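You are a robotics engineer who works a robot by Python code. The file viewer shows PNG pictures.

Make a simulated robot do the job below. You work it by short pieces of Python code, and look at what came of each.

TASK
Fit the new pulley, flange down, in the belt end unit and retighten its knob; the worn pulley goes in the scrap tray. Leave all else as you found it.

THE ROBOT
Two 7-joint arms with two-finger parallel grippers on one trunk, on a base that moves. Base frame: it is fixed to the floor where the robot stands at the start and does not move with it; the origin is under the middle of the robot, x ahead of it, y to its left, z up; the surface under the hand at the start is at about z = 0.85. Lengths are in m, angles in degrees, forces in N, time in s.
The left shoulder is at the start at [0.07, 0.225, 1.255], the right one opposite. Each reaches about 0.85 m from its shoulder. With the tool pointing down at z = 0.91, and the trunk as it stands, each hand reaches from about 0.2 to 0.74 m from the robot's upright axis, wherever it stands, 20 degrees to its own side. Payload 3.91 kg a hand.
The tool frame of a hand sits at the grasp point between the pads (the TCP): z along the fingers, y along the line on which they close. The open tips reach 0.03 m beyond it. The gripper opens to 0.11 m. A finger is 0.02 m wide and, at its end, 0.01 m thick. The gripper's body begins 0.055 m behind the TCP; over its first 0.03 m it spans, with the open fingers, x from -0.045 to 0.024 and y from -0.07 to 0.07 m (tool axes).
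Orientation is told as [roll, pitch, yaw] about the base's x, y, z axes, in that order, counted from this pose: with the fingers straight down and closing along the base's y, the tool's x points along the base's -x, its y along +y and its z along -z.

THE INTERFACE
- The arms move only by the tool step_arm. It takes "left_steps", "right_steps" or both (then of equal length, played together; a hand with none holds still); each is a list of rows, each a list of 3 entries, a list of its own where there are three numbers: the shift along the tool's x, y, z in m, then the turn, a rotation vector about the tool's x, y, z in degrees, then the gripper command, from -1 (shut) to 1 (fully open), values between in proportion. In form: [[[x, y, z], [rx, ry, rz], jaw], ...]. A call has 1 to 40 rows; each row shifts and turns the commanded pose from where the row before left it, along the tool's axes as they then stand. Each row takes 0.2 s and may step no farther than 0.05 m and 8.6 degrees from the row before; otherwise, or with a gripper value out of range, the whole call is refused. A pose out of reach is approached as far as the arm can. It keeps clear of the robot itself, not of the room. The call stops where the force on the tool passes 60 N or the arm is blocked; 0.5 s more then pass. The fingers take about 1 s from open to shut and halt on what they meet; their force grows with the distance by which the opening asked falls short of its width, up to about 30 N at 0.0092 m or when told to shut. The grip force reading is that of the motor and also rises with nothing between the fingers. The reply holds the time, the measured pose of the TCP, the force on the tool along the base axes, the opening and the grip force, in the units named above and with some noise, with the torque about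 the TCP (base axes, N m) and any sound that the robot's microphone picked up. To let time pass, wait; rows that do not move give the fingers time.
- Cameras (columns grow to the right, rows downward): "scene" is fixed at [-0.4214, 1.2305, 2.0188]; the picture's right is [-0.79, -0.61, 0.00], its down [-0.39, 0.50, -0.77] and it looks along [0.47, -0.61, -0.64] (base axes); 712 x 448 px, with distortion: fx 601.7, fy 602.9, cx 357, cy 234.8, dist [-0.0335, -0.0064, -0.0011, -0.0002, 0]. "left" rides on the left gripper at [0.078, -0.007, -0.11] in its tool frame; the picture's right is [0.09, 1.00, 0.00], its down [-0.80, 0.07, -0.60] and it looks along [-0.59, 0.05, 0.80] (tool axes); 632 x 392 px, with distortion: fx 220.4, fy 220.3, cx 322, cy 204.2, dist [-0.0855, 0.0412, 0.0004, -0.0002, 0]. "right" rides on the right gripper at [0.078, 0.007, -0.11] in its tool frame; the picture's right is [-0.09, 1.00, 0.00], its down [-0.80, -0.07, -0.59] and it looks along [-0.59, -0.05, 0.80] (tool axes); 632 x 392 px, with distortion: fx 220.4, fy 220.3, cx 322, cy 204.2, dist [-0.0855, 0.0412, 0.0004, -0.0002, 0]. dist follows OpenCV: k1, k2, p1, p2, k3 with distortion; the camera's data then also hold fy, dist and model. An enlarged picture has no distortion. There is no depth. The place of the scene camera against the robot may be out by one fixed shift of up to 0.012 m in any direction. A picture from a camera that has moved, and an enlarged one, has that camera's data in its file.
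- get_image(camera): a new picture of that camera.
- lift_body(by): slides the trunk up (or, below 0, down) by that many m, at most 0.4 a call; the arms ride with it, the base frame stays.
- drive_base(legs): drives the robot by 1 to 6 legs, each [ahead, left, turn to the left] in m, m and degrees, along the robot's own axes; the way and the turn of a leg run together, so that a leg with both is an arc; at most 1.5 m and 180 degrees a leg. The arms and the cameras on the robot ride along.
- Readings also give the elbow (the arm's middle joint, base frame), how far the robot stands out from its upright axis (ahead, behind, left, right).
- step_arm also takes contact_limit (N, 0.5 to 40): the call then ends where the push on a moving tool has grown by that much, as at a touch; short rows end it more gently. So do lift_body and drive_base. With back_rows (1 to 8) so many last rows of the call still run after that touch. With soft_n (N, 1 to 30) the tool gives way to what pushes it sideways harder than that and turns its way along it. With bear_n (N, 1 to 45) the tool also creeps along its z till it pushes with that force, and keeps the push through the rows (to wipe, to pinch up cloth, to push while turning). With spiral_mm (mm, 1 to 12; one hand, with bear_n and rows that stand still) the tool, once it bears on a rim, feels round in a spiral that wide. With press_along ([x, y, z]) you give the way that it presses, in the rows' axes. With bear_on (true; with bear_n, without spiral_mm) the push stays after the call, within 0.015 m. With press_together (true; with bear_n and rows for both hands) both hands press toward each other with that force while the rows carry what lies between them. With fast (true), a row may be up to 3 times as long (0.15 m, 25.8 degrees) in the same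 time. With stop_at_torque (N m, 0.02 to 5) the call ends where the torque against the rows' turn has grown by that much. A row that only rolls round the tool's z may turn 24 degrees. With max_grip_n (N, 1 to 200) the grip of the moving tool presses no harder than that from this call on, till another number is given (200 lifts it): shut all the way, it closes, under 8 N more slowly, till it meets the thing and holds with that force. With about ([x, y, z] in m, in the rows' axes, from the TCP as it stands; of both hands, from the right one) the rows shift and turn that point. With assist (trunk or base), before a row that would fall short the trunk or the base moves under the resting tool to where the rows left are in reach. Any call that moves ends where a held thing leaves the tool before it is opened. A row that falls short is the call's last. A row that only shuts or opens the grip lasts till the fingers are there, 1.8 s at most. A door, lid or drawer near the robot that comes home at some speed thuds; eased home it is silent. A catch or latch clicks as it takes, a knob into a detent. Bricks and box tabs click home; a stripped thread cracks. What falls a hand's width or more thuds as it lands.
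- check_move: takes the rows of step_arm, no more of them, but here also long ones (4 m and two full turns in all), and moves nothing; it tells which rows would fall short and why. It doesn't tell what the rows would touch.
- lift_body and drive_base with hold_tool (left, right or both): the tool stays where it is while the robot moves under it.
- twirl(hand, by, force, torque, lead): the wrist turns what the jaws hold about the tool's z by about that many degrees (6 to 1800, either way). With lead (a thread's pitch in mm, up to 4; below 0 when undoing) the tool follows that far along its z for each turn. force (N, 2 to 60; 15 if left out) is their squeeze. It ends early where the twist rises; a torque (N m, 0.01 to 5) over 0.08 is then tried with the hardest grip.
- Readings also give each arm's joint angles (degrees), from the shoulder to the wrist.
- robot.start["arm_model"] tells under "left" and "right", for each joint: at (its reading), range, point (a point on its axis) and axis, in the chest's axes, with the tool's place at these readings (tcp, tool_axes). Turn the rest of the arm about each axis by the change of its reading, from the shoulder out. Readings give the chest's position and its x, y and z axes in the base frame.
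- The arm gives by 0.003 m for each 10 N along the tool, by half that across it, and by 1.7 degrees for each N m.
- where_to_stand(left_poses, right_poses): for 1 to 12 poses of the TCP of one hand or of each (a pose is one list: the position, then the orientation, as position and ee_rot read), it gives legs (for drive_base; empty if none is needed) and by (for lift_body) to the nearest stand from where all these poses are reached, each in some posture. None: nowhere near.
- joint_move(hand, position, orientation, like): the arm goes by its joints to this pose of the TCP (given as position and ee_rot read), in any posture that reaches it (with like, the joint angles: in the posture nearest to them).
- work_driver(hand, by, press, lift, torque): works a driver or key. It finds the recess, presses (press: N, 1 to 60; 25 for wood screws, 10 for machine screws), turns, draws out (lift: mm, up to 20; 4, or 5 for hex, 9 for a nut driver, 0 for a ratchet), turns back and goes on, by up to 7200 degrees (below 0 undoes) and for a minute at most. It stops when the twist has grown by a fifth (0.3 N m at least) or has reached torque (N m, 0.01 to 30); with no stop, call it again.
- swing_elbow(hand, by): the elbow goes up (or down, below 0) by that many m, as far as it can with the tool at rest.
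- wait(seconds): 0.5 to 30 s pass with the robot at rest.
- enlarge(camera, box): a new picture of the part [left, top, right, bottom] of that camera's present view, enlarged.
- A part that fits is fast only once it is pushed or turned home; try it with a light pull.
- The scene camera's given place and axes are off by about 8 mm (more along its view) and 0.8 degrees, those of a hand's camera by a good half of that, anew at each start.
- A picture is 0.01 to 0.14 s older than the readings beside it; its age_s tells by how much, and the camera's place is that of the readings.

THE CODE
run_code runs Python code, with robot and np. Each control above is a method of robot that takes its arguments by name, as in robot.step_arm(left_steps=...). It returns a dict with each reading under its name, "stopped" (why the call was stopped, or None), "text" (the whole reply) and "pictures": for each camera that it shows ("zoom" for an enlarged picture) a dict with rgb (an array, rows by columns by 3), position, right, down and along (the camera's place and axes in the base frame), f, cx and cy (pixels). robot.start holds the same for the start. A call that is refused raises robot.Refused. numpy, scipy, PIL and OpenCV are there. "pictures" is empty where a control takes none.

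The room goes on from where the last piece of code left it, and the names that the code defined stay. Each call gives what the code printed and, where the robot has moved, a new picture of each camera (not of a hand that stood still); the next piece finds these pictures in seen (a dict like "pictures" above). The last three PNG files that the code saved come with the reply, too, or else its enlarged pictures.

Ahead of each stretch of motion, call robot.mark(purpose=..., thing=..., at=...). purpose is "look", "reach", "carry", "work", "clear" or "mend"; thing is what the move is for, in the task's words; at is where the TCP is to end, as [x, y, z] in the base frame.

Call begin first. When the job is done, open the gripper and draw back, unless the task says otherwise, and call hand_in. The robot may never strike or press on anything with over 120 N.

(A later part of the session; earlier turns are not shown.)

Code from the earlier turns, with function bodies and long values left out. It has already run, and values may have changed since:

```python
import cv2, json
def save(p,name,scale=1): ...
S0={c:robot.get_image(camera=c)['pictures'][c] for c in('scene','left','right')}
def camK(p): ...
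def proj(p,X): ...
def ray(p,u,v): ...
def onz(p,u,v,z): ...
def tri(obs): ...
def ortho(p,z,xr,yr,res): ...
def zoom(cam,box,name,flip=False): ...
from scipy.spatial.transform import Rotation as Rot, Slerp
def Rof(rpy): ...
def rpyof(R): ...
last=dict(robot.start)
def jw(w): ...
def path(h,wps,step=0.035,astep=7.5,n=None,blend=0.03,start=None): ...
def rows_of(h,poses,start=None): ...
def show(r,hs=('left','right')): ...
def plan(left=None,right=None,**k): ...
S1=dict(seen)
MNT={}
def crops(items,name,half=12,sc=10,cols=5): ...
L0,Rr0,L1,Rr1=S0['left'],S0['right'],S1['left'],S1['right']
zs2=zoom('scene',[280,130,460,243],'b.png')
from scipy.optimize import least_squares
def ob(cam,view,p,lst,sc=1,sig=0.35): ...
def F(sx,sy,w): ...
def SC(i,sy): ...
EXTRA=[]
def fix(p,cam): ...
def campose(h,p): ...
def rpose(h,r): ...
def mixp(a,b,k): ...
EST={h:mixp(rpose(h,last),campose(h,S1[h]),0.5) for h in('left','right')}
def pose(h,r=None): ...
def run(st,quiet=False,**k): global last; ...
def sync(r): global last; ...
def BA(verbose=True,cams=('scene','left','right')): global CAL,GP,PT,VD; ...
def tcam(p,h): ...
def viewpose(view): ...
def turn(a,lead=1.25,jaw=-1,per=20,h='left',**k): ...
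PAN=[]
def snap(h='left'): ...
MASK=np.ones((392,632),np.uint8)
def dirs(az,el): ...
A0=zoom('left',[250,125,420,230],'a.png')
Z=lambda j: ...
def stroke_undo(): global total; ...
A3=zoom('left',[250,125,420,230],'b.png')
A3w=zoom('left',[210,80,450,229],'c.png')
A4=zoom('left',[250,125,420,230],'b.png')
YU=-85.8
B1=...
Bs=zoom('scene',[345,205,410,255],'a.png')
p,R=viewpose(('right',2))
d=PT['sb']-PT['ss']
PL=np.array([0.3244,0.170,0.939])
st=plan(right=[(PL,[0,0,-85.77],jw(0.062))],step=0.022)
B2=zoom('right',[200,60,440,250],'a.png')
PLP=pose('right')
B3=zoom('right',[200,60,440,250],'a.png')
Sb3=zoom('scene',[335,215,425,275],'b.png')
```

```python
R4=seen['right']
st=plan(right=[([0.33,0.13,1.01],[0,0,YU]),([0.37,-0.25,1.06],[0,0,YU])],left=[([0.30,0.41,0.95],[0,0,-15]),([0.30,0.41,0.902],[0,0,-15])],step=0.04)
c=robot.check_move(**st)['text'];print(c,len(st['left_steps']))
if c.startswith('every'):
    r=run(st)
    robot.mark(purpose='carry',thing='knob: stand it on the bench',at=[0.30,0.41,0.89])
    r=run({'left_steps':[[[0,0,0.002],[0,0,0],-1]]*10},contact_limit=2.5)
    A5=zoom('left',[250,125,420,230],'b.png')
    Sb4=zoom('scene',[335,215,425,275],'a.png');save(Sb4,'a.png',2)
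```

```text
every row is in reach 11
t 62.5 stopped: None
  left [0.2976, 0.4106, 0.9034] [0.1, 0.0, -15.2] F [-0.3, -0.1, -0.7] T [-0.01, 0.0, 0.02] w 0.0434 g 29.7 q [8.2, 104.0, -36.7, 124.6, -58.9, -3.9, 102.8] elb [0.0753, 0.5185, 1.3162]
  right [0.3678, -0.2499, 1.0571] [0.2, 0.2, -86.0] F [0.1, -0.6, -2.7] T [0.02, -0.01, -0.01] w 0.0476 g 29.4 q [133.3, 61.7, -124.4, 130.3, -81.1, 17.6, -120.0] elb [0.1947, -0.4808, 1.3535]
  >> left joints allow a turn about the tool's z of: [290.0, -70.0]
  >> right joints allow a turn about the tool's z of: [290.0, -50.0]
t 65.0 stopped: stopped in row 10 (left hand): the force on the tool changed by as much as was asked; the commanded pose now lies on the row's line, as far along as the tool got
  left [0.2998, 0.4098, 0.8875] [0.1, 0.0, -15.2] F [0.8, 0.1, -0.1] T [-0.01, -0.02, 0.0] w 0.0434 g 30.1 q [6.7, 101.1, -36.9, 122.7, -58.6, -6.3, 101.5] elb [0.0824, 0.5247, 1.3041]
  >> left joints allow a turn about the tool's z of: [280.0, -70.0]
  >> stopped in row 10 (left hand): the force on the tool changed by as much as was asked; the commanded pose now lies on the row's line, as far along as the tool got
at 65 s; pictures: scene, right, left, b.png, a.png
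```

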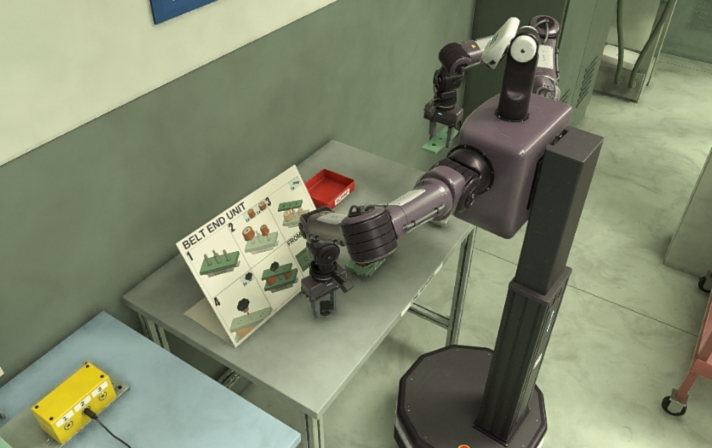

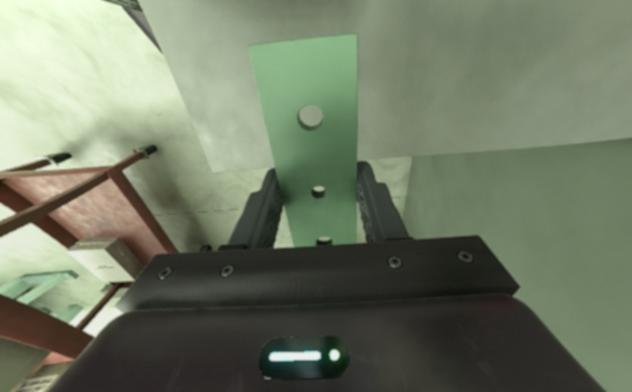

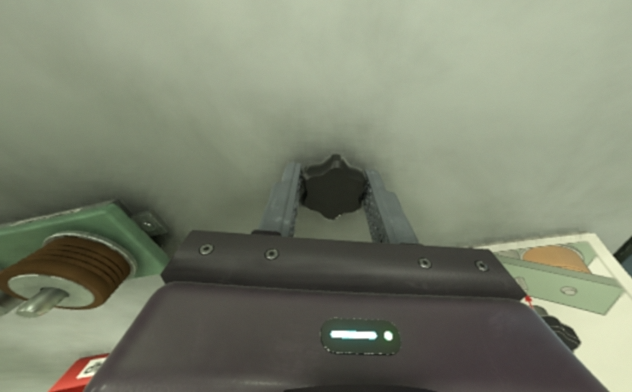

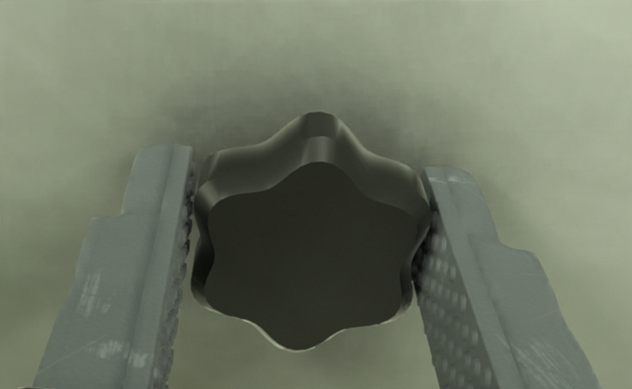

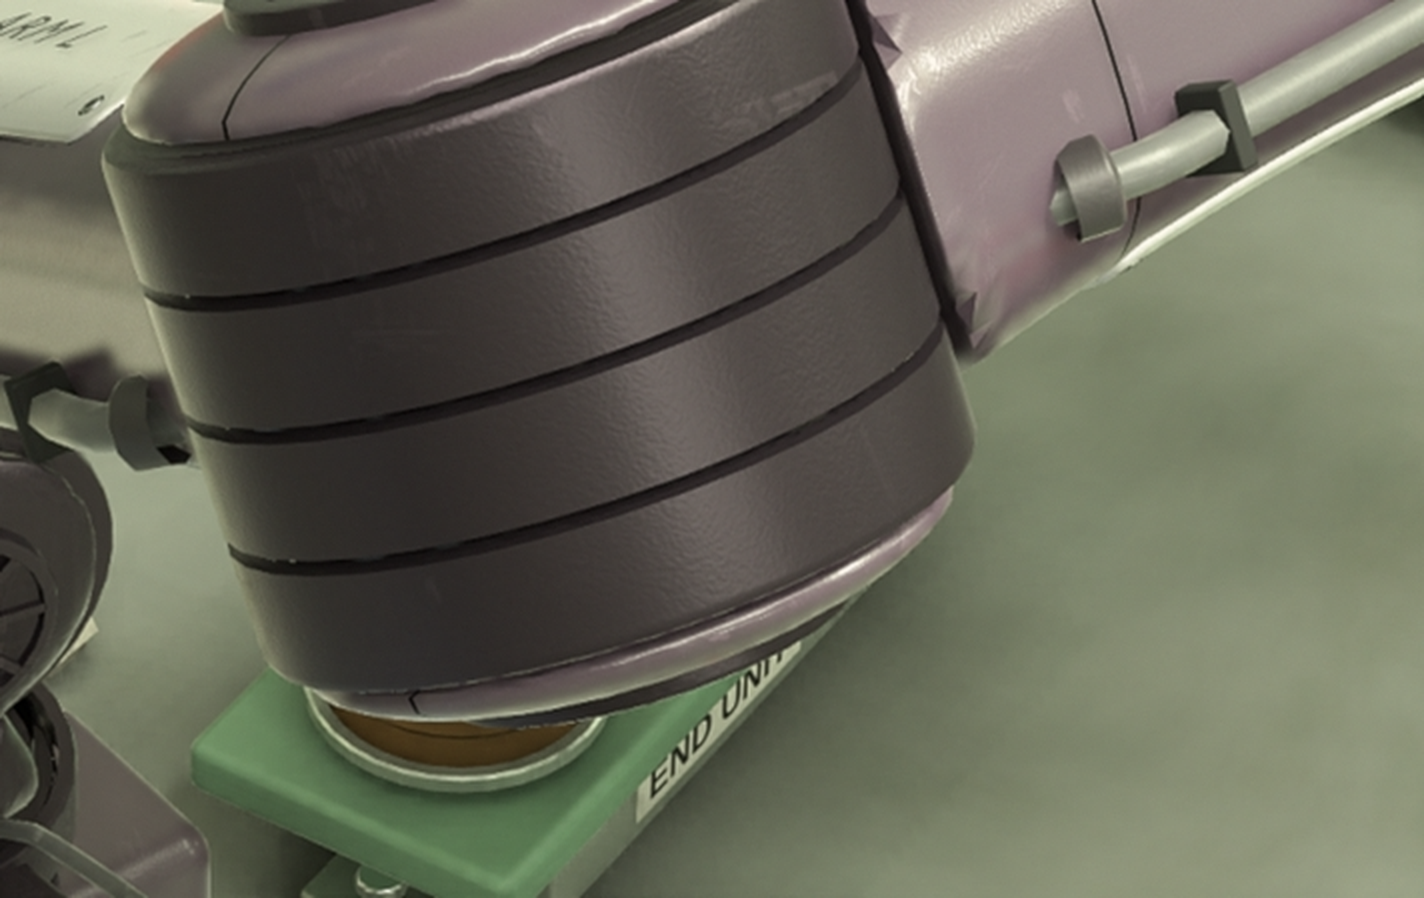

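```python
KSET=pose('left');L5=seen['left'];R5=seen['right']
def circ(c,rad,n=60):
    a=np.linspace(0,2*np.pi,n);return np.array(c)+rad*np.stack([np.cos(a),np.sin(a),0*a],1)
def draw(p,curves,name,sc=2):
    im=cv2.resize(p['rgb'],None,fx=sc,fy=sc,interpolation=cv2.INTER_CUBIC)
    for X in curves:
        for u,v in (proj(p,X)+.5)*sc-.5:
            if abs(u)<1e4 and abs(v)<1e4: cv2.circle(im,(int(round(u)),int(round(v))),1,(255,0,255),-1)
    save(im,name)
sb=PT['sb'][:2]
draw(fix(Sb3,'scene'),[circ([*sb,0.909],0.025),circ([*sb,0.881],0.028)],'a.png')
robot.mark(purpose='clear',thing='knob',at=[0.30,0.41,0.95])
r=run({'left_steps':[Z(jw(0.062))]})
robot.mark(purpose='reach',thing='worn pulley',at=[0.3208,0.2158,0.92])
st=plan(left=[([0.30,0.41,0.96],[0,0,-22],jw(0.066)),([0.3208,0.2158,0.985],[0,0,YU],jw(0.072))])
c=robot.check_move(**st)['text'];print(c,len(st['left_steps']))
if c.startswith('every'):
    r=run(st)
    C1=zoom('left',[230,100,430,230],'b.png')
    draw(fix(C1,'left'),[circ([*sb,0.909],0.025),circ([*sb,0.881],0.028),PT['sb'],PT['stud'],PT['ss']],'b.png')
    zoom('scene',[290,270,370,335],'c.png')
```

```text
t 65.7 stopped: None
  left [0.3002, 0.4095, 0.8877] [0.0, 0.1, -15.2] F [0.4, -0.1, 0.3] T [0.0, 0.02, -0.02] w 0.0616 g 0.1 q [6.7, 100.9, -36.7, 122.6, -58.9, -6.2, 101.5] elb [0.0813, 0.5192, 1.3004]
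  >> left joints allow a turn about the tool's z of: [280.0, -70.0]
every row is in reach 11
t 69.2 stopped: None
  left [0.3196, 0.2158, 0.9847] [0.0, 0.0, -85.9] F [0.0, 0.3, -0.3] T [0.02, 0.02, 0.0] w 0.0726 g 0.0 q [-40.4, 132.7, 32.5, 140.4, -55.8, 7.9, 83.3] elb [0.2189, 0.4412, 1.4056]
  >> left joints allow a turn about the tool's z of: [250.0, -90.0]
at 69 s; pictures: scene, left, a.png, b.png, c.png
```

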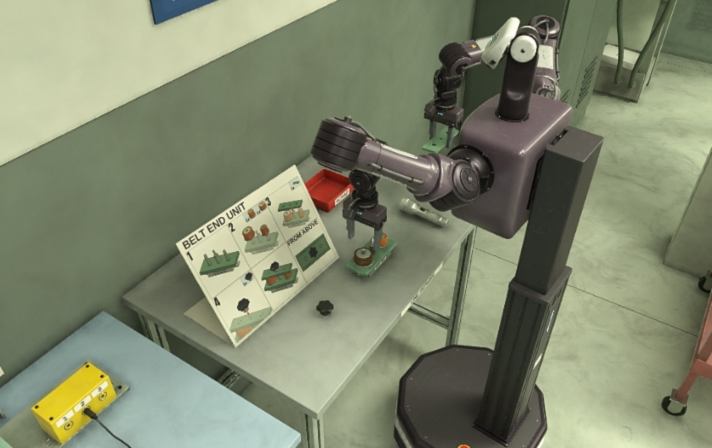

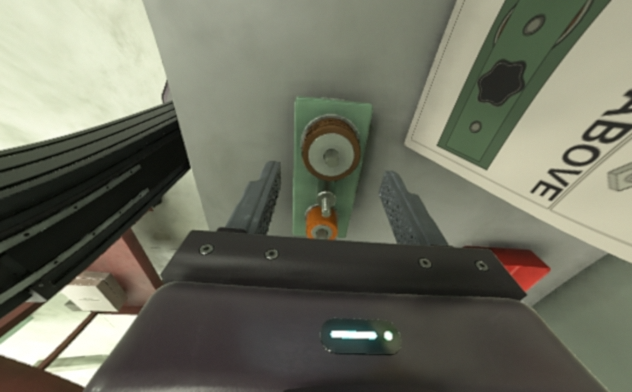

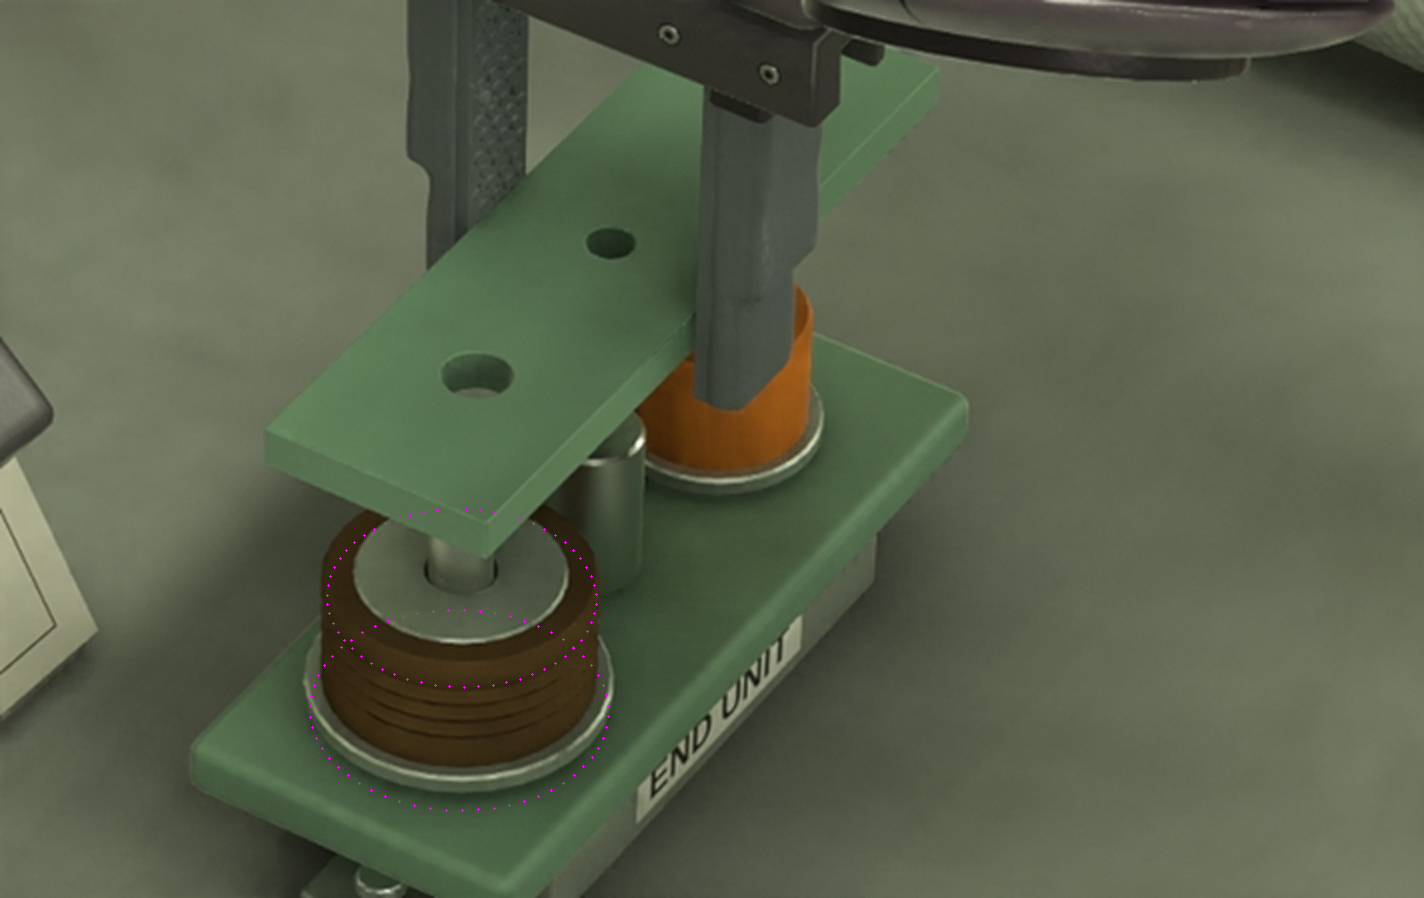

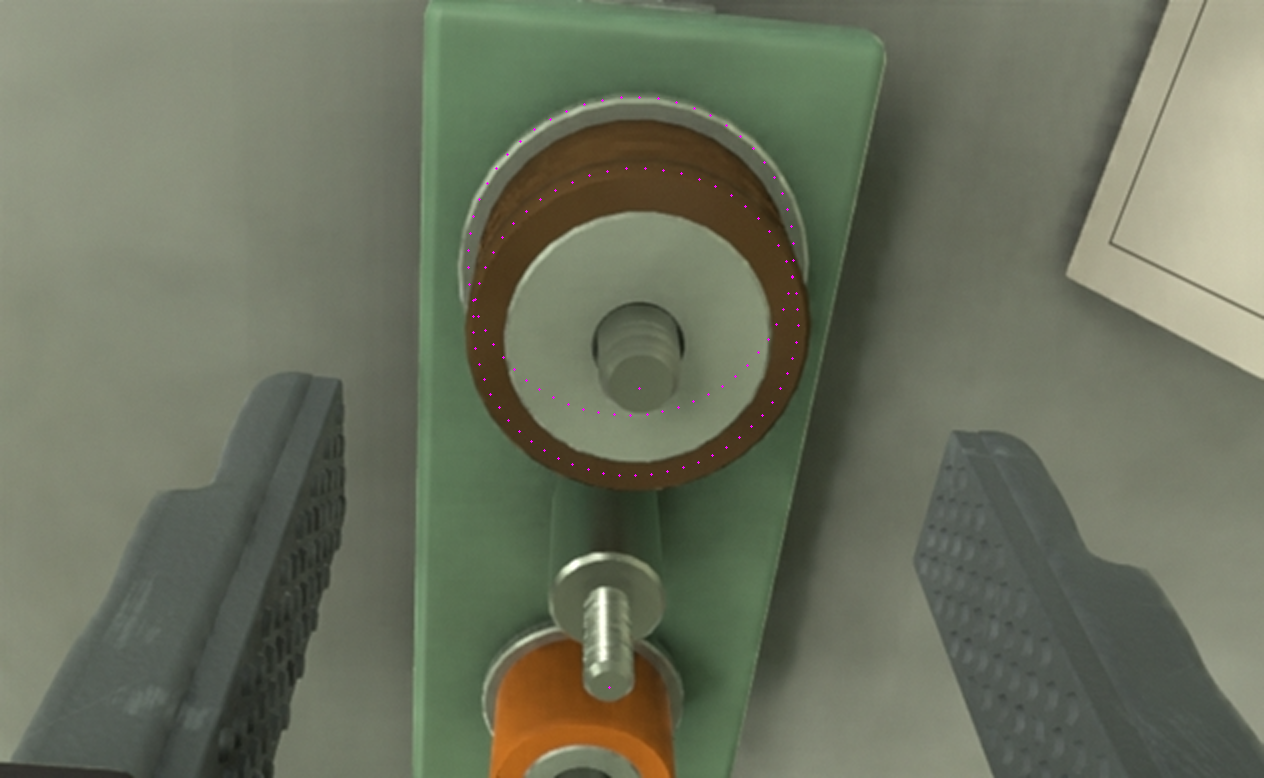

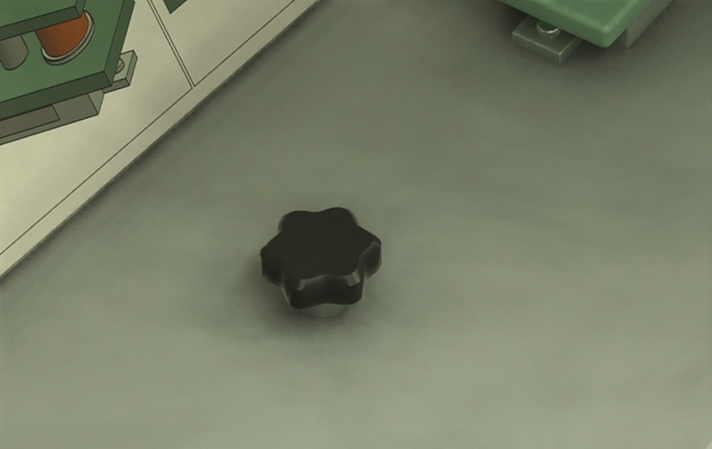

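```python
L6=seen['left']
ob('left',6,C1,[('sb',640,384),('stud',608.5,682),('cardBR',1066,275)],2,0.25)
BA(False)
p,R=viewpose(('left',6));print('tool',p,rpyof(R),'EST',EST['left'][0],rpyof(EST['left'][1]),PT['sb'],R.T@(PT['sb']-p))
EST['left']=mixp((p,R),EST['left'],0.2)
PB=np.array([*PT['sb'][:2],0.924])
st=plan(left=[(PB,[0,0,YU],jw(0.064))],step=0.022);st['left_steps']+=[Z(-1)]*3
r=run(st)
C2=zoom('left',[230,100,430,230],'a.png');save(C2,'a.png',2);PBP=pose('left')
if 0.046<r['left_grip_width']<0.053 and np.linalg.norm(r['left_contact_force'])<8:
    robot.mark(purpose='carry',thing='worn pulley to the scrap tray',at=[0.64,-0.01,0.90])
    r=run({'left_steps':[[[0,0,-0.015],[0,0,0],-1]]*4},contact_limit=12)
    C3=zoom('left',[230,100,430,230],'b.png');save(C3,'b.png',2)
    zoom('scene',[335,205,425,275],'c.png')
```

```text
tool [0.3199 0.2161 0.9851] [ -0.0843  -0.1329 -85.8491] EST [0.3203 0.2158 0.9849] [  0.     0.   -85.84] [0.3208 0.2159 0.9282] [-0.0002  0.001   0.0568]
t 71.5 stopped: None
  left [0.3194, 0.2157, 0.9214] [-0.1, 0.2, -85.9] F [0.6, -0.5, -0.3] T [-0.03, -0.02, 0.02] w 0.0512 g 30.2 q [-53.1, 136.8, 29.7, 135.5, -48.9, -2.7, 81.3] elb [0.2623, 0.424, 1.3758]
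  >> left joints allow a turn about the tool's z of: [250.0, -90.0]
t 74.4 stopped: None
  left [0.3215, 0.2153, 0.9818] [-0.1, 0.2, -85.9] F [-0.2, -1.2, -0.6] T [0.04, 0.02, -0.01] w 0.0512 g 29.2 q [-40.8, 133.6, 32.2, 140.1, -55.1, 7.6, 83.5] elb [0.2252, 0.437, 1.4058]
  >> left joints allow a turn about the tool's z of: [250.0, -90.0]
at 74 s; pictures: scene, left, a.png, b.png, c.png
```

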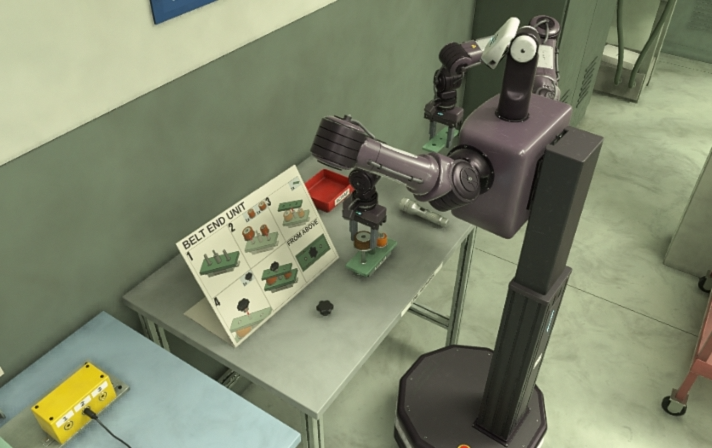

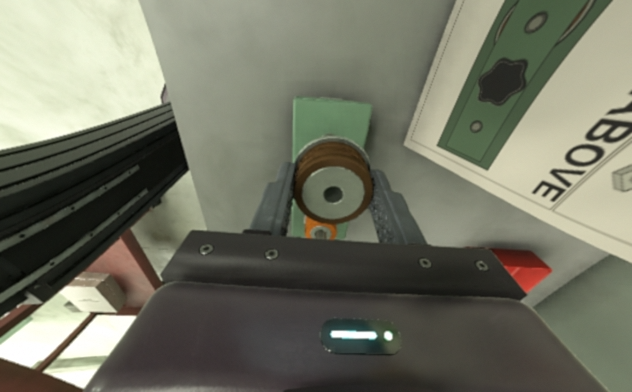

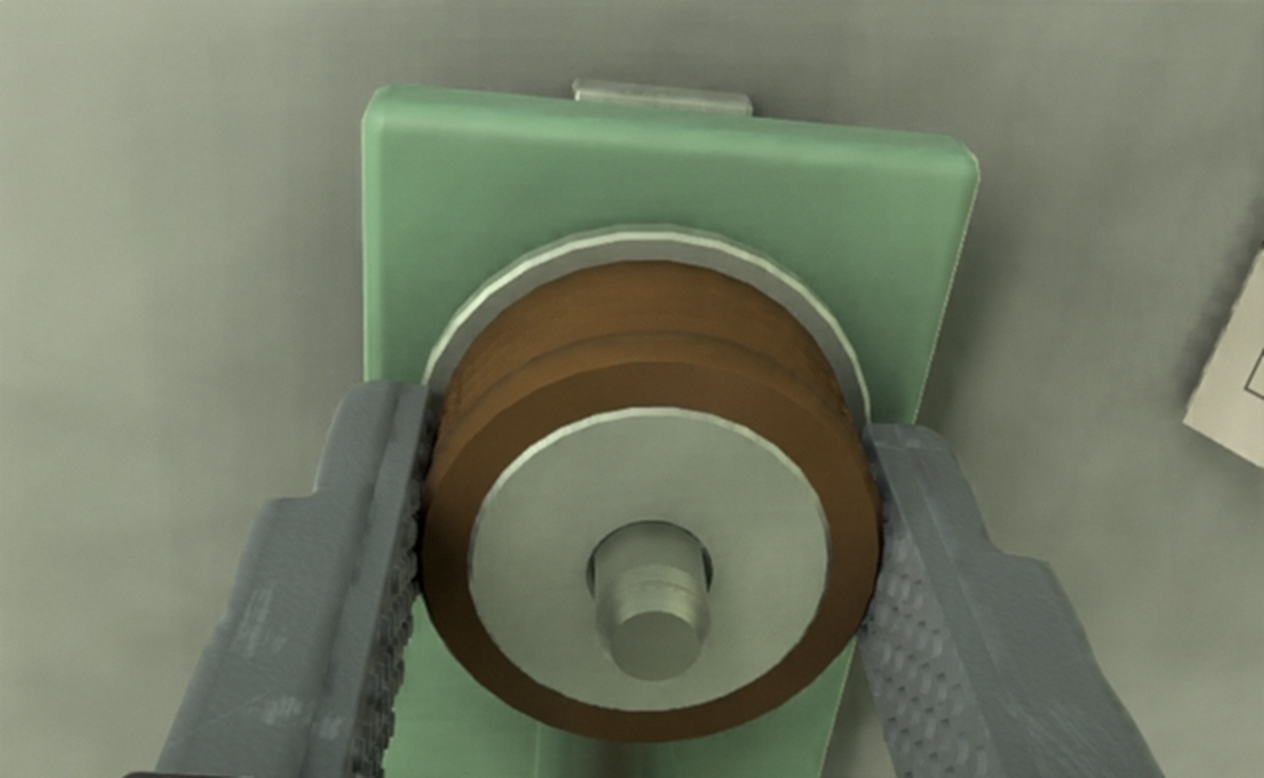

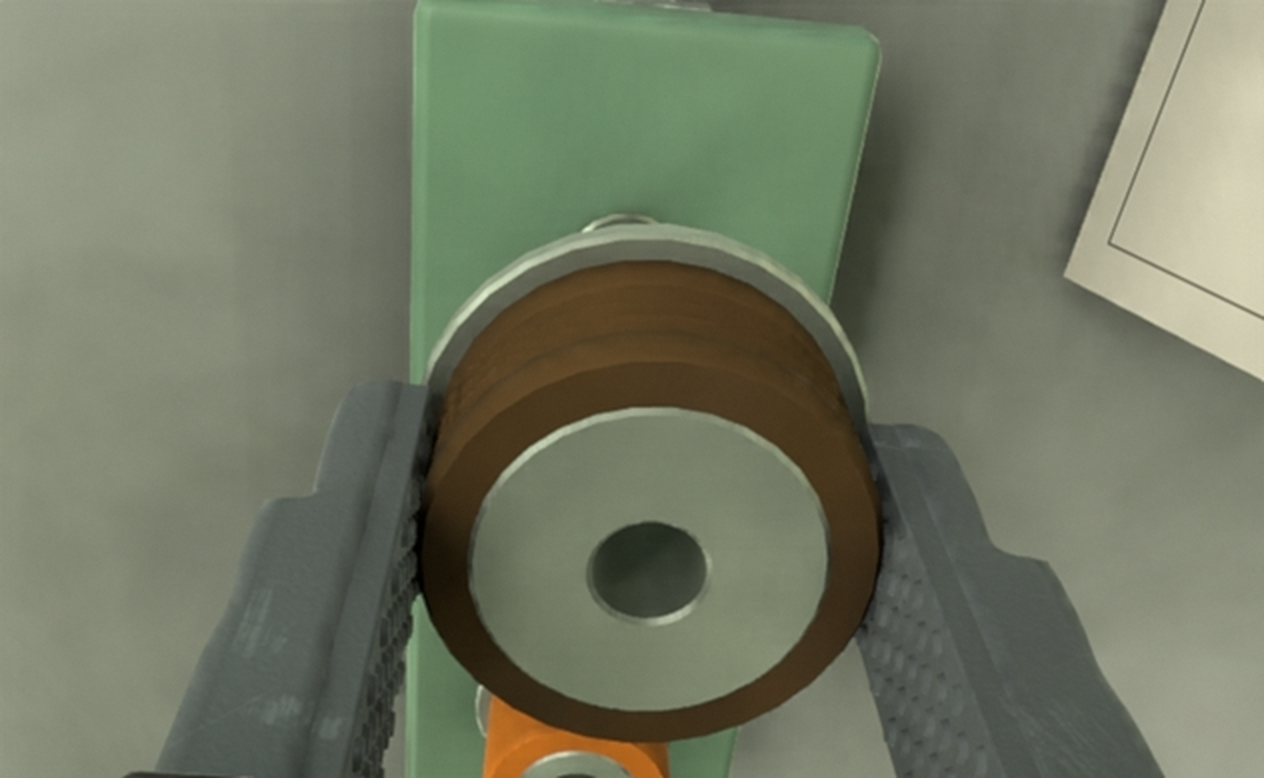

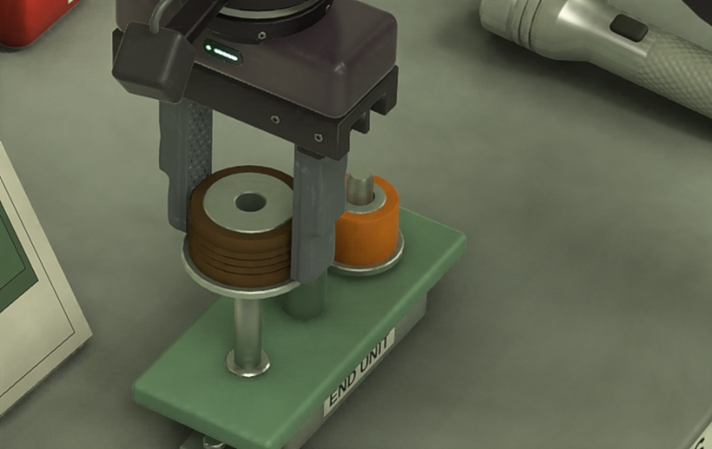

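```python
L7=seen['left']
fr=fix(Rr0,'right');fl=fix(L0,'left');fs=fix(zs2,'scene')
print(tri([(fr,264,190),(fl,129,146)]),tri([(fr,344,176),(fs,372/2,584/2)]),tri([(fr,280,234),(fs,350/2,310/2)]))
print([onz(fr,u,v,0.888) for u,v in[(264,190),(344,176),(350,227),(280,234)]])
def virt(h,p,rpy):
    R=Rof(rpy) if np.shape(rpy)==(3,) else rpy;q=dict(S0[h]);t,M=MNT[h];q['position']=np.array(p)+R@t;q['right'],q['down'],q['along']=M@R.T;return q
def vis(q,X):
    uv=proj(q,X);d=(X-q['position']);d=d@q['along']/np.linalg.norm(d,axis=1)
    return np.array([dd>0.3 and 0<=u<632 and 0<=v<392 and MASK[int(v),int(u)]>0 for (u,v),dd in zip(uv,d)])
G=np.array([[x,y,0.87] for x in np.arange(0.5,0.8,0.03) for y in np.arange(0.25,0.6,0.03)])
for yaw in(0,-15,-30,-45,-86,-150,-165,-180,-200):
    ok=robot.check_move(**plan(left=[([0.40,0.08,1.02],[0,0,(YU*2+yaw)/3]),([0.62,0.0,1.0],[0,0,yaw]),([0.625,0.0,0.895],[0,0,yaw])]))['text']
    print(yaw,vis(virt('left',[0.62,0,1.0],[0,0,yaw]),G).mean().round(2),vis(virt('left',[0.55,0.02,1.02],[0,0,yaw]),G).mean().round(2),ok[:150])
```

```text
(array([ 0.583 , -0.0828,  0.8871]), [0.001723094804569668, 0.0017230948045697265]) (array([0.5702, 0.0715, 0.8865]), [0.0018404064269425975, 0.001840406426942636]) (array([ 0.7069, -0.077 ,  0.8849]), [0.0008528980383742304, 0.0008528980383741151])
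[array([ 0.5844, -0.0832,  0.888 ]), array([0.5673, 0.0709, 0.888 ]), array([0.695 , 0.0806, 0.888 ]), array([ 0.7028, -0.0758,  0.888 ])]
0 0.39 0.61 left hand would fall short: row 5, 6, 7, 8, 9, 10, 11, 12, 13, 14, 15, 16 (row 5: joint 1, 2 at its end (1 is at the shoulder); short by 0.03 m and 6.
-15 0.21 0.45 left hand would fall short: row 5, 6, 7, 8, 9, 10, 11, 12, 13, 14, 15 (row 5: joint 1, 2 at its end (1 is at the shoulder); short by 0.033 m and 5.0 d
-30 0.08 0.23 left hand would fall short: row 5, 6, 7, 8, 9, 10, 11, 12, 13, 14, 15 (row 5: joint 1, 2 at its end (1 is at the shoulder); short by 0.033 m and 4.0 d
-45 0.03 0.1 left hand would fall short: row 5, 6, 7, 8, 9, 10, 11, 12, 13, 14, 15 (row 5: joint 1, 2 at its end (1 is at the shoulder); short by 0.033 m and 3.0 d
-86 0.0 0.0 left hand would fall short: row 5, 6, 7, 8, 9, 10, 11, 12, 13, 14, 15 (row 5: joint 1, 2 at its end (1 is at the shoulder); short by 0.033 m and 0.0 d
-150 0.02 0.01 left hand would fall short: row 5, 6, 7, 8, 9, 10, 11, 12, 13, 14, 15 (row 5: joint 1, 2 at its end (1 is at the shoulder); short by 0.033 m and 5.0 d
-165 0.08 0.06 left hand would fall short: row 5, 6, 7, 8, 9, 10, 11, 12, 13, 14, 15 (row 5: joint 1, 2 at its end (1 is at the shoulder); short by 0.034 m and 6.0 d
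-180 0.19 0.15 left hand would fall short: row 4, 5, 6, 7, 8, 9, 10, 11, 12, 13, 14, 15, 16 (row 4: joint 1, 2 at its end (1 is at the shoulder); short by 0.005 m an
-200 0.51 0.4 left hand would fall short: row 5, 6, 7, 8, 9, 10, 11, 12, 13, 15, 16, 17, 18, 19 (row 5: joint 1, 2 at its end (1 is at the shoulder); short by 0.016
at 74 s; pictures: scene
```

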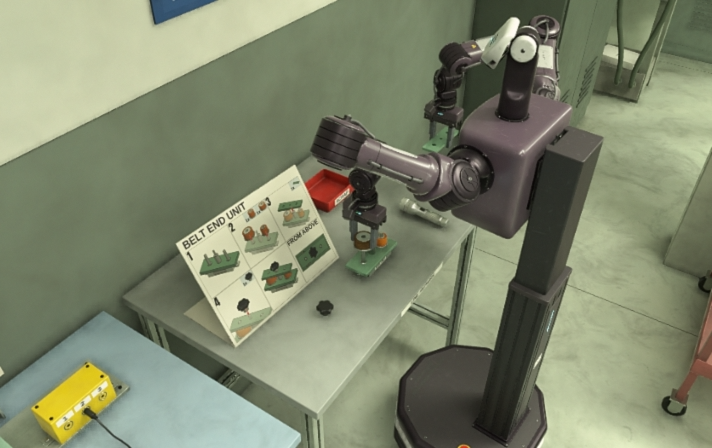

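```python
print(robot.check_move(**plan(left=[([0.40,0.08,1.02],[0,0,-60]),([0.62,0.0,1.0],[0,0,-15]),([0.625,0.0,0.895],[0,0,-15])]))['text'])
AM=robot.start['arm_model']
def chest(r=None):
    r=r or last;return np.array(r['chest position']),np.array(r['chest axes']).T
def fk(h,q,ch=None):
    m=AM[h];c,C=ch or chest();R=np.eye(3);t=np.zeros(3);pts=[]
    for i in range(7):
        a=np.array(m['axis'][i]);o=np.array(m['point'][i]);pts.append(R@o+t)
        Ri=Rot.from_rotvec(a/np.linalg.norm(a)*np.radians(q[i]-m['at'][i])).as_matrix()
        t=t+R@(o-Ri@o);R=R@Ri
    return c+C@(R@np.array(m['tcp'])+t),C@R@np.array(m['tool_axes']).T,np.array(pts)@C.T+c
def ik(h,p,R,q0,w=1e-4,ch=None,margin=2):
    rg=np.array(AM[h]['range']);q0=np.clip(np.array(q0,float),rg[:,0]+margin+.1,rg[:,1]-margin-.1)
    def f(q):
        a,A,_=fk(h,q,ch);return np.concatenate([a-p,0.3*Rot.from_matrix(R.T@A).as_rotvec(),w*np.radians(q-q0)*30])
    s=least_squares(f,q0,bounds=(rg[:,0]+margin,rg[:,1]-margin));return s.x,np.linalg.norm(s.fun[:6])
ql=np.array(last['left_joint angles']);a,A,P=fk('left',ql);print(a,rpyof(A),P[3],last['left_elbow'],chest())
for yaw in(0,-86,-200,-230):
  for q0 in([120,10,-120,70,-50,40,0],[120,10,120,70,-50,40,0],[60,10,-60,70,50,40,0],[60,10,60,70,-50,40,0],[60,10,-60,70,-50,40,0]):
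    q,e=ik('left',np.array([0.62,0,1.0]),Rof([0,0,yaw]),q0);print(yaw,q.round(0),round(e,4),fk('left',q)[2][3])
print(robot.where_to_stand(left_poses=[[0.625,0,0.895,0,0,-15]])['text'])
```

```text
left hand would fall short: row 5, 6, 7, 8, 9, 10, 11, 12, 13, 14, 15 (row 5: joint 1, 2 at its end (1 is at the shoulder); short by 0.033 m and 6.0 degrees; another posture of the arm reaches the last pose; with assist the robot looks for a place from which the rows are in reach)
[0.3172 0.2131 0.9834] [  0.1622   0.1759 -85.8743] [0.2225 0.4319 1.4073] [0.2252, 0.437, 1.4058] (array([ 0.004 , -0.0006,  1.2548]), array([[ 1.    ,  0.    ,  0.0033],
       [ 0.    ,  1.    , -0.0002],
       [-0.0033,  0.0002,  1.    ]]))
0 [  96.  -17. -123.   21.  -82.   34.  129.] 0.0002 [0.3507 0.1172 1.2737]
0 [ 83. -21. 145.   4. -82. 113. 117.] 0.1517 [0.3495 0.1255 1.2035]
0 [  54.  -16.  -27.   52.   39. -111.   -9.] 0.0001 [0.3118 0.1334 1.1012]
0 [  51.  -20.   -3.   55.  -28. -111.   44.] 0.0001 [0.302  0.1207 1.0941]
0 [  96.  -17. -122.   22.  -82.   33.  130.] 0.0004 [0.3512 0.1187 1.2743]
-86 [ 101.  -14. -131.   34.  -72.   42.   55.] 0.0001 [0.3539 0.1344 1.2978]
-86 [ 98. -21. 145.  26.  70.  47. 170.] 0.0412 [0.3533 0.1254 1.2784]
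-86 [ 105.  -13. -138.   42.  -62.   47.   65.] 0.0002 [0.3521 0.1398 1.3169]
-86 [ 83. -21. 145.   4. -82. 113.  31.] 0.1517 [0.3495 0.1255 1.2035]
-86 [  96.  -17. -122.   23.  -82.   34.   44.] 0.0005 [0.3517 0.1205 1.2756]
-200 [ 109.  -14. -145.   48.  -50.   52.  -38.] 0.0002 [0.3479 0.1407 1.3348]
-200 [ 93. -21. 138.  12.  82.  46.  77.] 0.0032 [0.3548 0.1273 1.257 ]
-200 [ 109.  -14. -145.   48.  -50.   51.  -38.] 0.0003 [0.3478 0.1409 1.335 ]
-200 [ 93. -21. 138.  12.  82.  46.  77.] 0.0032 [0.3548 0.1273 1.257 ]
-200 [ 106.  -13. -139.   43.  -60.   48.  -47.] 0.0002 [0.3515 0.1404 1.3205]
-230 [ 109.  -14. -145.   48.  -50.   51.  -68.] 0.0002 [0.3478 0.1408 1.3349]
-230 [ 93. -21. 138.  12.  82.  46.  47.] 0.0031 [0.3548 0.1273 1.257 ]
-230 [ 109.  -13. -145.   48.  -50.   51.  -68.] 0.0003 [0.3478 0.141  1.3351]
-230 [  65.  -21.  -32.   30.   76. -111.   87.] 0.0006 [0.3281 0.1052 1.1562]
-230 [ 109.  -14. -145.   48.  -50.   52.  -68.] 0.0002 [0.3479 0.1407 1.3347]
legs: [[0.15, 0.0, 0.0]]
by: 0.0
at 74 s; pictures: scene
```

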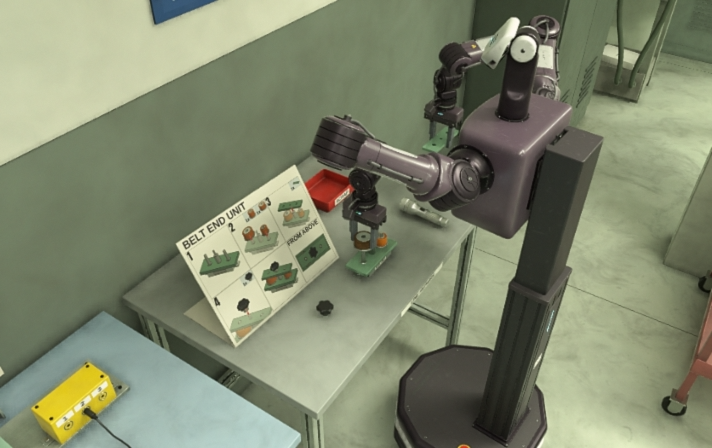

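```python
def Rz(a): return Rot.from_euler('z',a,degrees=True).as_matrix()
for th in(22,26,30,35,40):
    T=Rz(th)@np.array([0.622,0.01,0.892])
    print(th,T,robot.check_move(**plan(left=[([0.33,0.22,1.03],[0,0,-70]),(T+[0,0,0.1],[0,0,th-10]),(T,[0,0,th-10])]))['text'][:260])
print(last['stands out'],last['robot x, y, heading'])
fsn=fix(S1['scene'],'scene');print('table front corners',onz(fsn,316,414,0.852),onz(fix(R5,'right'),213,172,0.852),onz(fsn,122,296,0.852))
```

```text
22 [0.573  0.2423 0.892 ] left hand would fall short: row 13, 14, 15, 16 (row 13: joint 1, 2 at its end (1 is at the shoulder); short by 0.011 m and 3.0 degrees; another posture of the arm reaches the last pose; with assist the robot looks for a place from which the rows are in reach)
26 [0.5547 0.2817 0.892 ] left hand would fall short: row 16, 17 (row 16: joint 1, 2 at its end (1 is at the shoulder); short by 0.008 m and 0.0 degrees; another posture of the arm reaches the last pose; with assist the robot looks for a place from which the rows are in reach)
30 [0.5337 0.3197 0.892 ] every row is in reach
35 [0.5038 0.365  0.892 ] every row is in reach
40 [0.4701 0.4075 0.892 ] every row is in reach
[0.426, 0.265, 0.511, 0.556] [0.0013, -0.0012, 0.1]
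table front corners [0.1181 0.6593 0.852 ] [ 0.194 -0.336  0.852] [0.7725 0.7018 0.852 ]
at 74 s; pictures: scene
```

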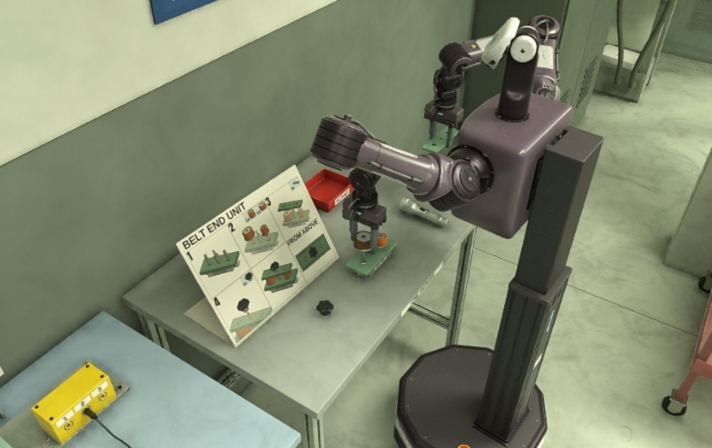

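```python
robot.mark(purpose='carry',thing='worn pulley to the scrap tray',at=[0.63,0.0,0.895])
r=run(plan(left=[([0.34,0.25,1.03],[0,0,-62])],astep=8.2))
r=sync(robot.drive_base(legs=[[0,0,-35]]));print(r['robot x, y, heading'])
st=plan(left=[([0.60,0.005,1.02],[0,0,0])],astep=8.4)
c=robot.check_move(**st)['text'];print(c,len(st['left_steps']))
print(robot.check_move(**plan(left=[([0.60,0.005,1.02],[0,0,0]),([0.63,0.0,0.892],[0,0,0])],astep=8.4))['text'])
if c.startswith('every') and not r['stopped']:
    r=run(st)
```

```text
t 75.4 stopped: None
  left [0.3403, 0.2495, 1.031] [-0.1, -0.4, -62.0] F [-0.4, 0.1, -1.3] T [-0.01, 0.0, 0.01] w 0.0512 g 29.6 q [-29.8, 124.3, 31.3, 137.7, -65.0, 16.7, 97.4] elb [0.1747, 0.4699, 1.4018]
  >> left joints allow a turn about the tool's z of: [270.0, -70.0]
t 78.1 stopped: stopped in leg 1: the held thing left the tool; the commanded pose is now the measured one
  left [0.4087, 0.1083, 1.0303] [-0.1, -0.3, -83.6] F [-0.4, 0.0, -0.3] T [0.02, 0.02, 0.02] w 0.0001 g 15.3 q [-29.9, 124.4, 31.3, 137.6, -65.0, 16.8, 97.2] elb [0.3322, 0.3698, 1.4012]
  right [0.2521, -0.3693, 1.0571] [0.1, 0.2, -107.4] F [0.1, 0.0, -1.9] T [-0.01, 0.02, -0.01] w 0.0476 g 29.8 q [133.3, 61.7, -124.4, 130.4, -81.0, 17.6, -119.9] elb [0.0041, -0.5183, 1.3526]
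  >> heard: thud
  >> stopped in leg 1: the held thing left the tool; the commanded pose is now the measured one
[0.0009, 0.0018, -21.4]
every row is in reach 10
left hand would fall short: row 11, 12, 13, 14 (row 11: joint 1, 2 at its end (1 is at the shoulder); short by 0.021 m and 1.0 degrees; another posture of the arm reaches the last pose; with assist the robot looks for a place from which the rows are in reach)
at 78 s; pictures: scene, right, left
```

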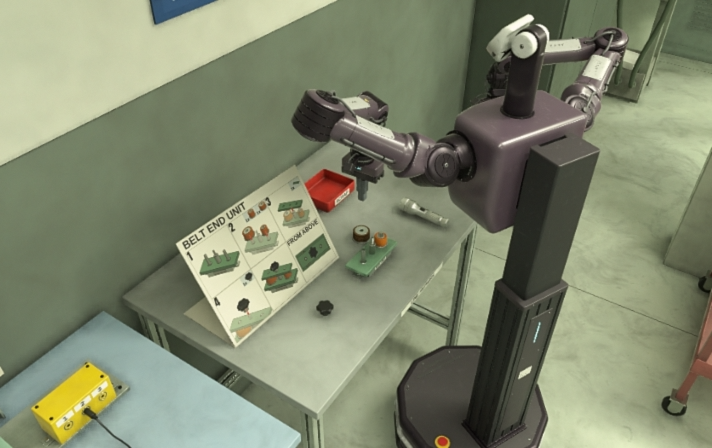

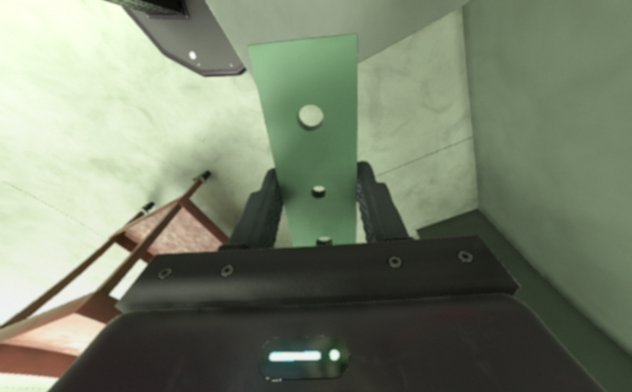

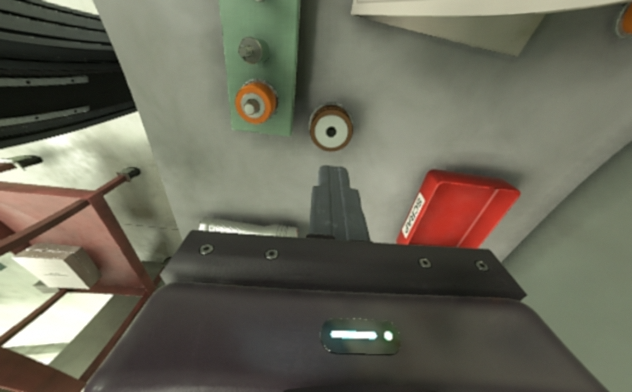

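```python
L8=seen['left'];R8=seen['right']
D1=zoom('left',[532,0,632,62],'a.png')
D2=zoom('left',[210,30,420,160],'b.png');save(D2,'b.png',2)
D3=zoom('scene',[330,210,430,280],'c.png')
f8=fix(L8,'left');print(onz(f8,630,20,0.87),onz(f8,331,132,0.88),onz(f8,519,55,0.852))
```

```text
[0.6594 0.2529 0.87  ] [0.4116 0.103  0.88  ] [0.6001 0.223  0.852 ]
at 78 s; pictures: a.png, b.png, c.png
```

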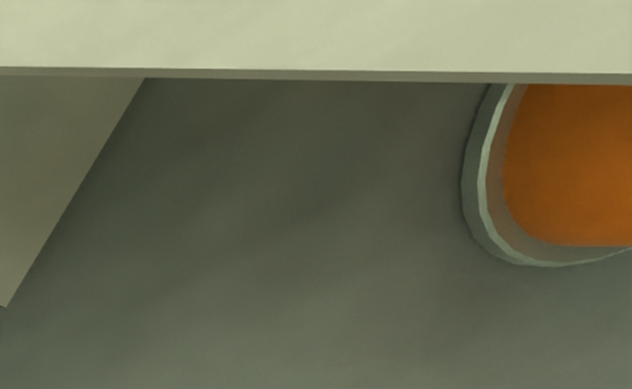

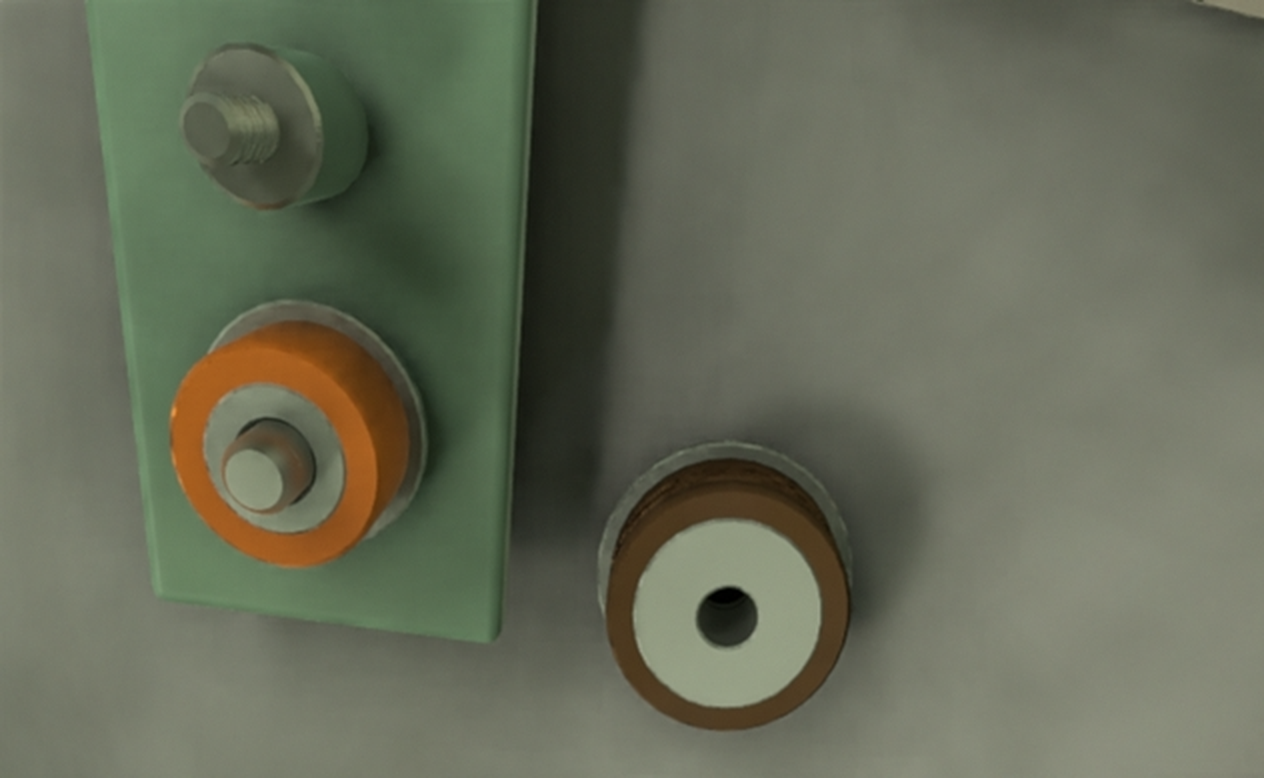

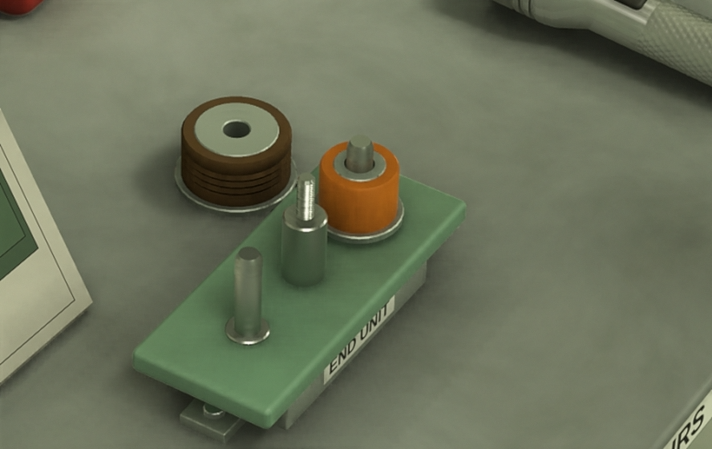

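```python
fD2=fix(D2,'left');fD3=fix(D3,'scene')
print('check ss,stud',onz(fD2,252/2,477/2,PT['ss'][2]),PT['ss'],onz(fD2,204/2,128/2,PT['stud'][2]),PT['stud'])
W,e=tri([(fD2,727/2,616/2),(fD3,237,129)]);print('worn top',W,e,onz(fD2,727/2,616/2,0.882))
fD1=fix(D1,'left');E=np.array([onz(fD1,u,v,0.852) for u,v in[(490,86),(470,135),(461,190),(470,230),(497,258),(540,267)]])
s=least_squares(lambda c:np.linalg.norm(E[:,:2]-c,axis=1)-0.0287,[0.7,0.28]);print('new',s.x,s.fun)
WP=onz(fD2,727/2,616/2,0.882);WP[2]=0.889
st=plan(left=[(WP+[0,0,0.06],[0,0,-20],jw(0.074))],astep=8.3)
print(robot.check_move(**plan(left=[(WP+[0,0,0.06],[0,0,-20],jw(0.074)),(WP,[0,0,-12])],astep=8.3))['text'])
```

```text
check ss,stud [0.3273 0.1245 0.9283] [0.3276 0.1241 0.9283] [0.3237 0.1701 0.9388] [0.3243 0.17   0.9388]
worn top [0.4119 0.1033 0.8797] [0.00015323472553005428, 0.00015323472553015836] [0.4118 0.1041 0.882 ]
new [0.6866 0.2749] [ 0.      0.     -0.     -0.0001 -0.      0.    ]
every row is in reach
at 78 s; pictures: scene
```

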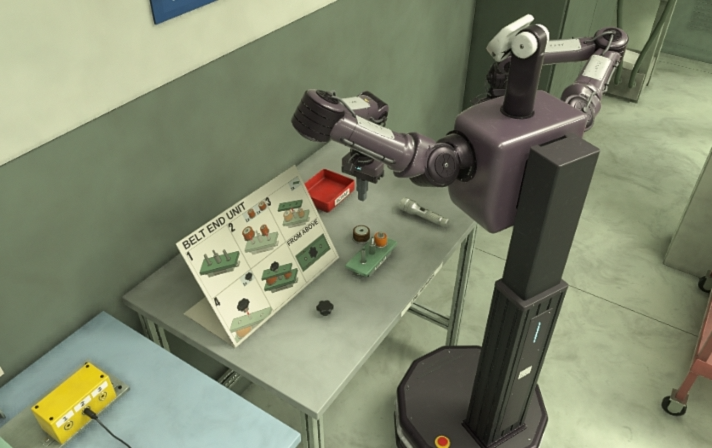

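```python
WP=np.array([0.4119,0.1035,0.887])
EST['left']=mixp(EST['left'],campose('left',L8),0.7)
robot.mark(purpose='mend',thing='worn pulley: pick it up again from the bench',at=WP.tolist())
st=plan(left=[(WP+[0,0,0.06],[0,0,-22],jw(0.074)),(WP,[0,0,-12],jw(0.07))],astep=8.3,step=0.022)
st['left_steps']+=[Z(-1)]*4
r=run(st)
E1=zoom('left',[230,100,430,230],'a.png');save(E1,'a.png',2)
if 0.049<r['left_grip_width']<0.053 and np.linalg.norm(r['left_contact_force'])<8:
    r=run(plan(left=[([0.43,0.10,0.94],[0,0,-10])],step=0.025))
    E2=zoom('left',[230,100,430,230],'b.png');save(E2,'b.png',2)
```

```text
t 82.4 stopped: None
  left [0.4118, 0.1033, 0.8879] [0.0, 0.2, -12.0] F [0.4, 0.6, -0.3] T [0.03, 0.03, 0.04] w 0.0515 g 30.0 q [-61.3, 130.3, 31.0, 126.7, -50.1, -5.1, 164.9] elb [0.401, 0.3253, 1.3381]
  >> left joints allow a turn about the tool's z of: [340.0, -10.0]
t 83.5 stopped: None
  left [0.4286, 0.1002, 0.9427] [0.0, 0.1, -9.8] F [-0.2, 0.0, -1.3] T [0.0, 0.01, -0.04] w 0.0515 g 30.0 q [-51.8, 128.3, 33.1, 128.5, -56.8, 3.0, 167.8] elb [0.3817, 0.3383, 1.3661]
  >> left joints allow a turn about the tool's z of: [340.0, 0.0]
at 83 s; pictures: scene, left, a.png, b.png
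```

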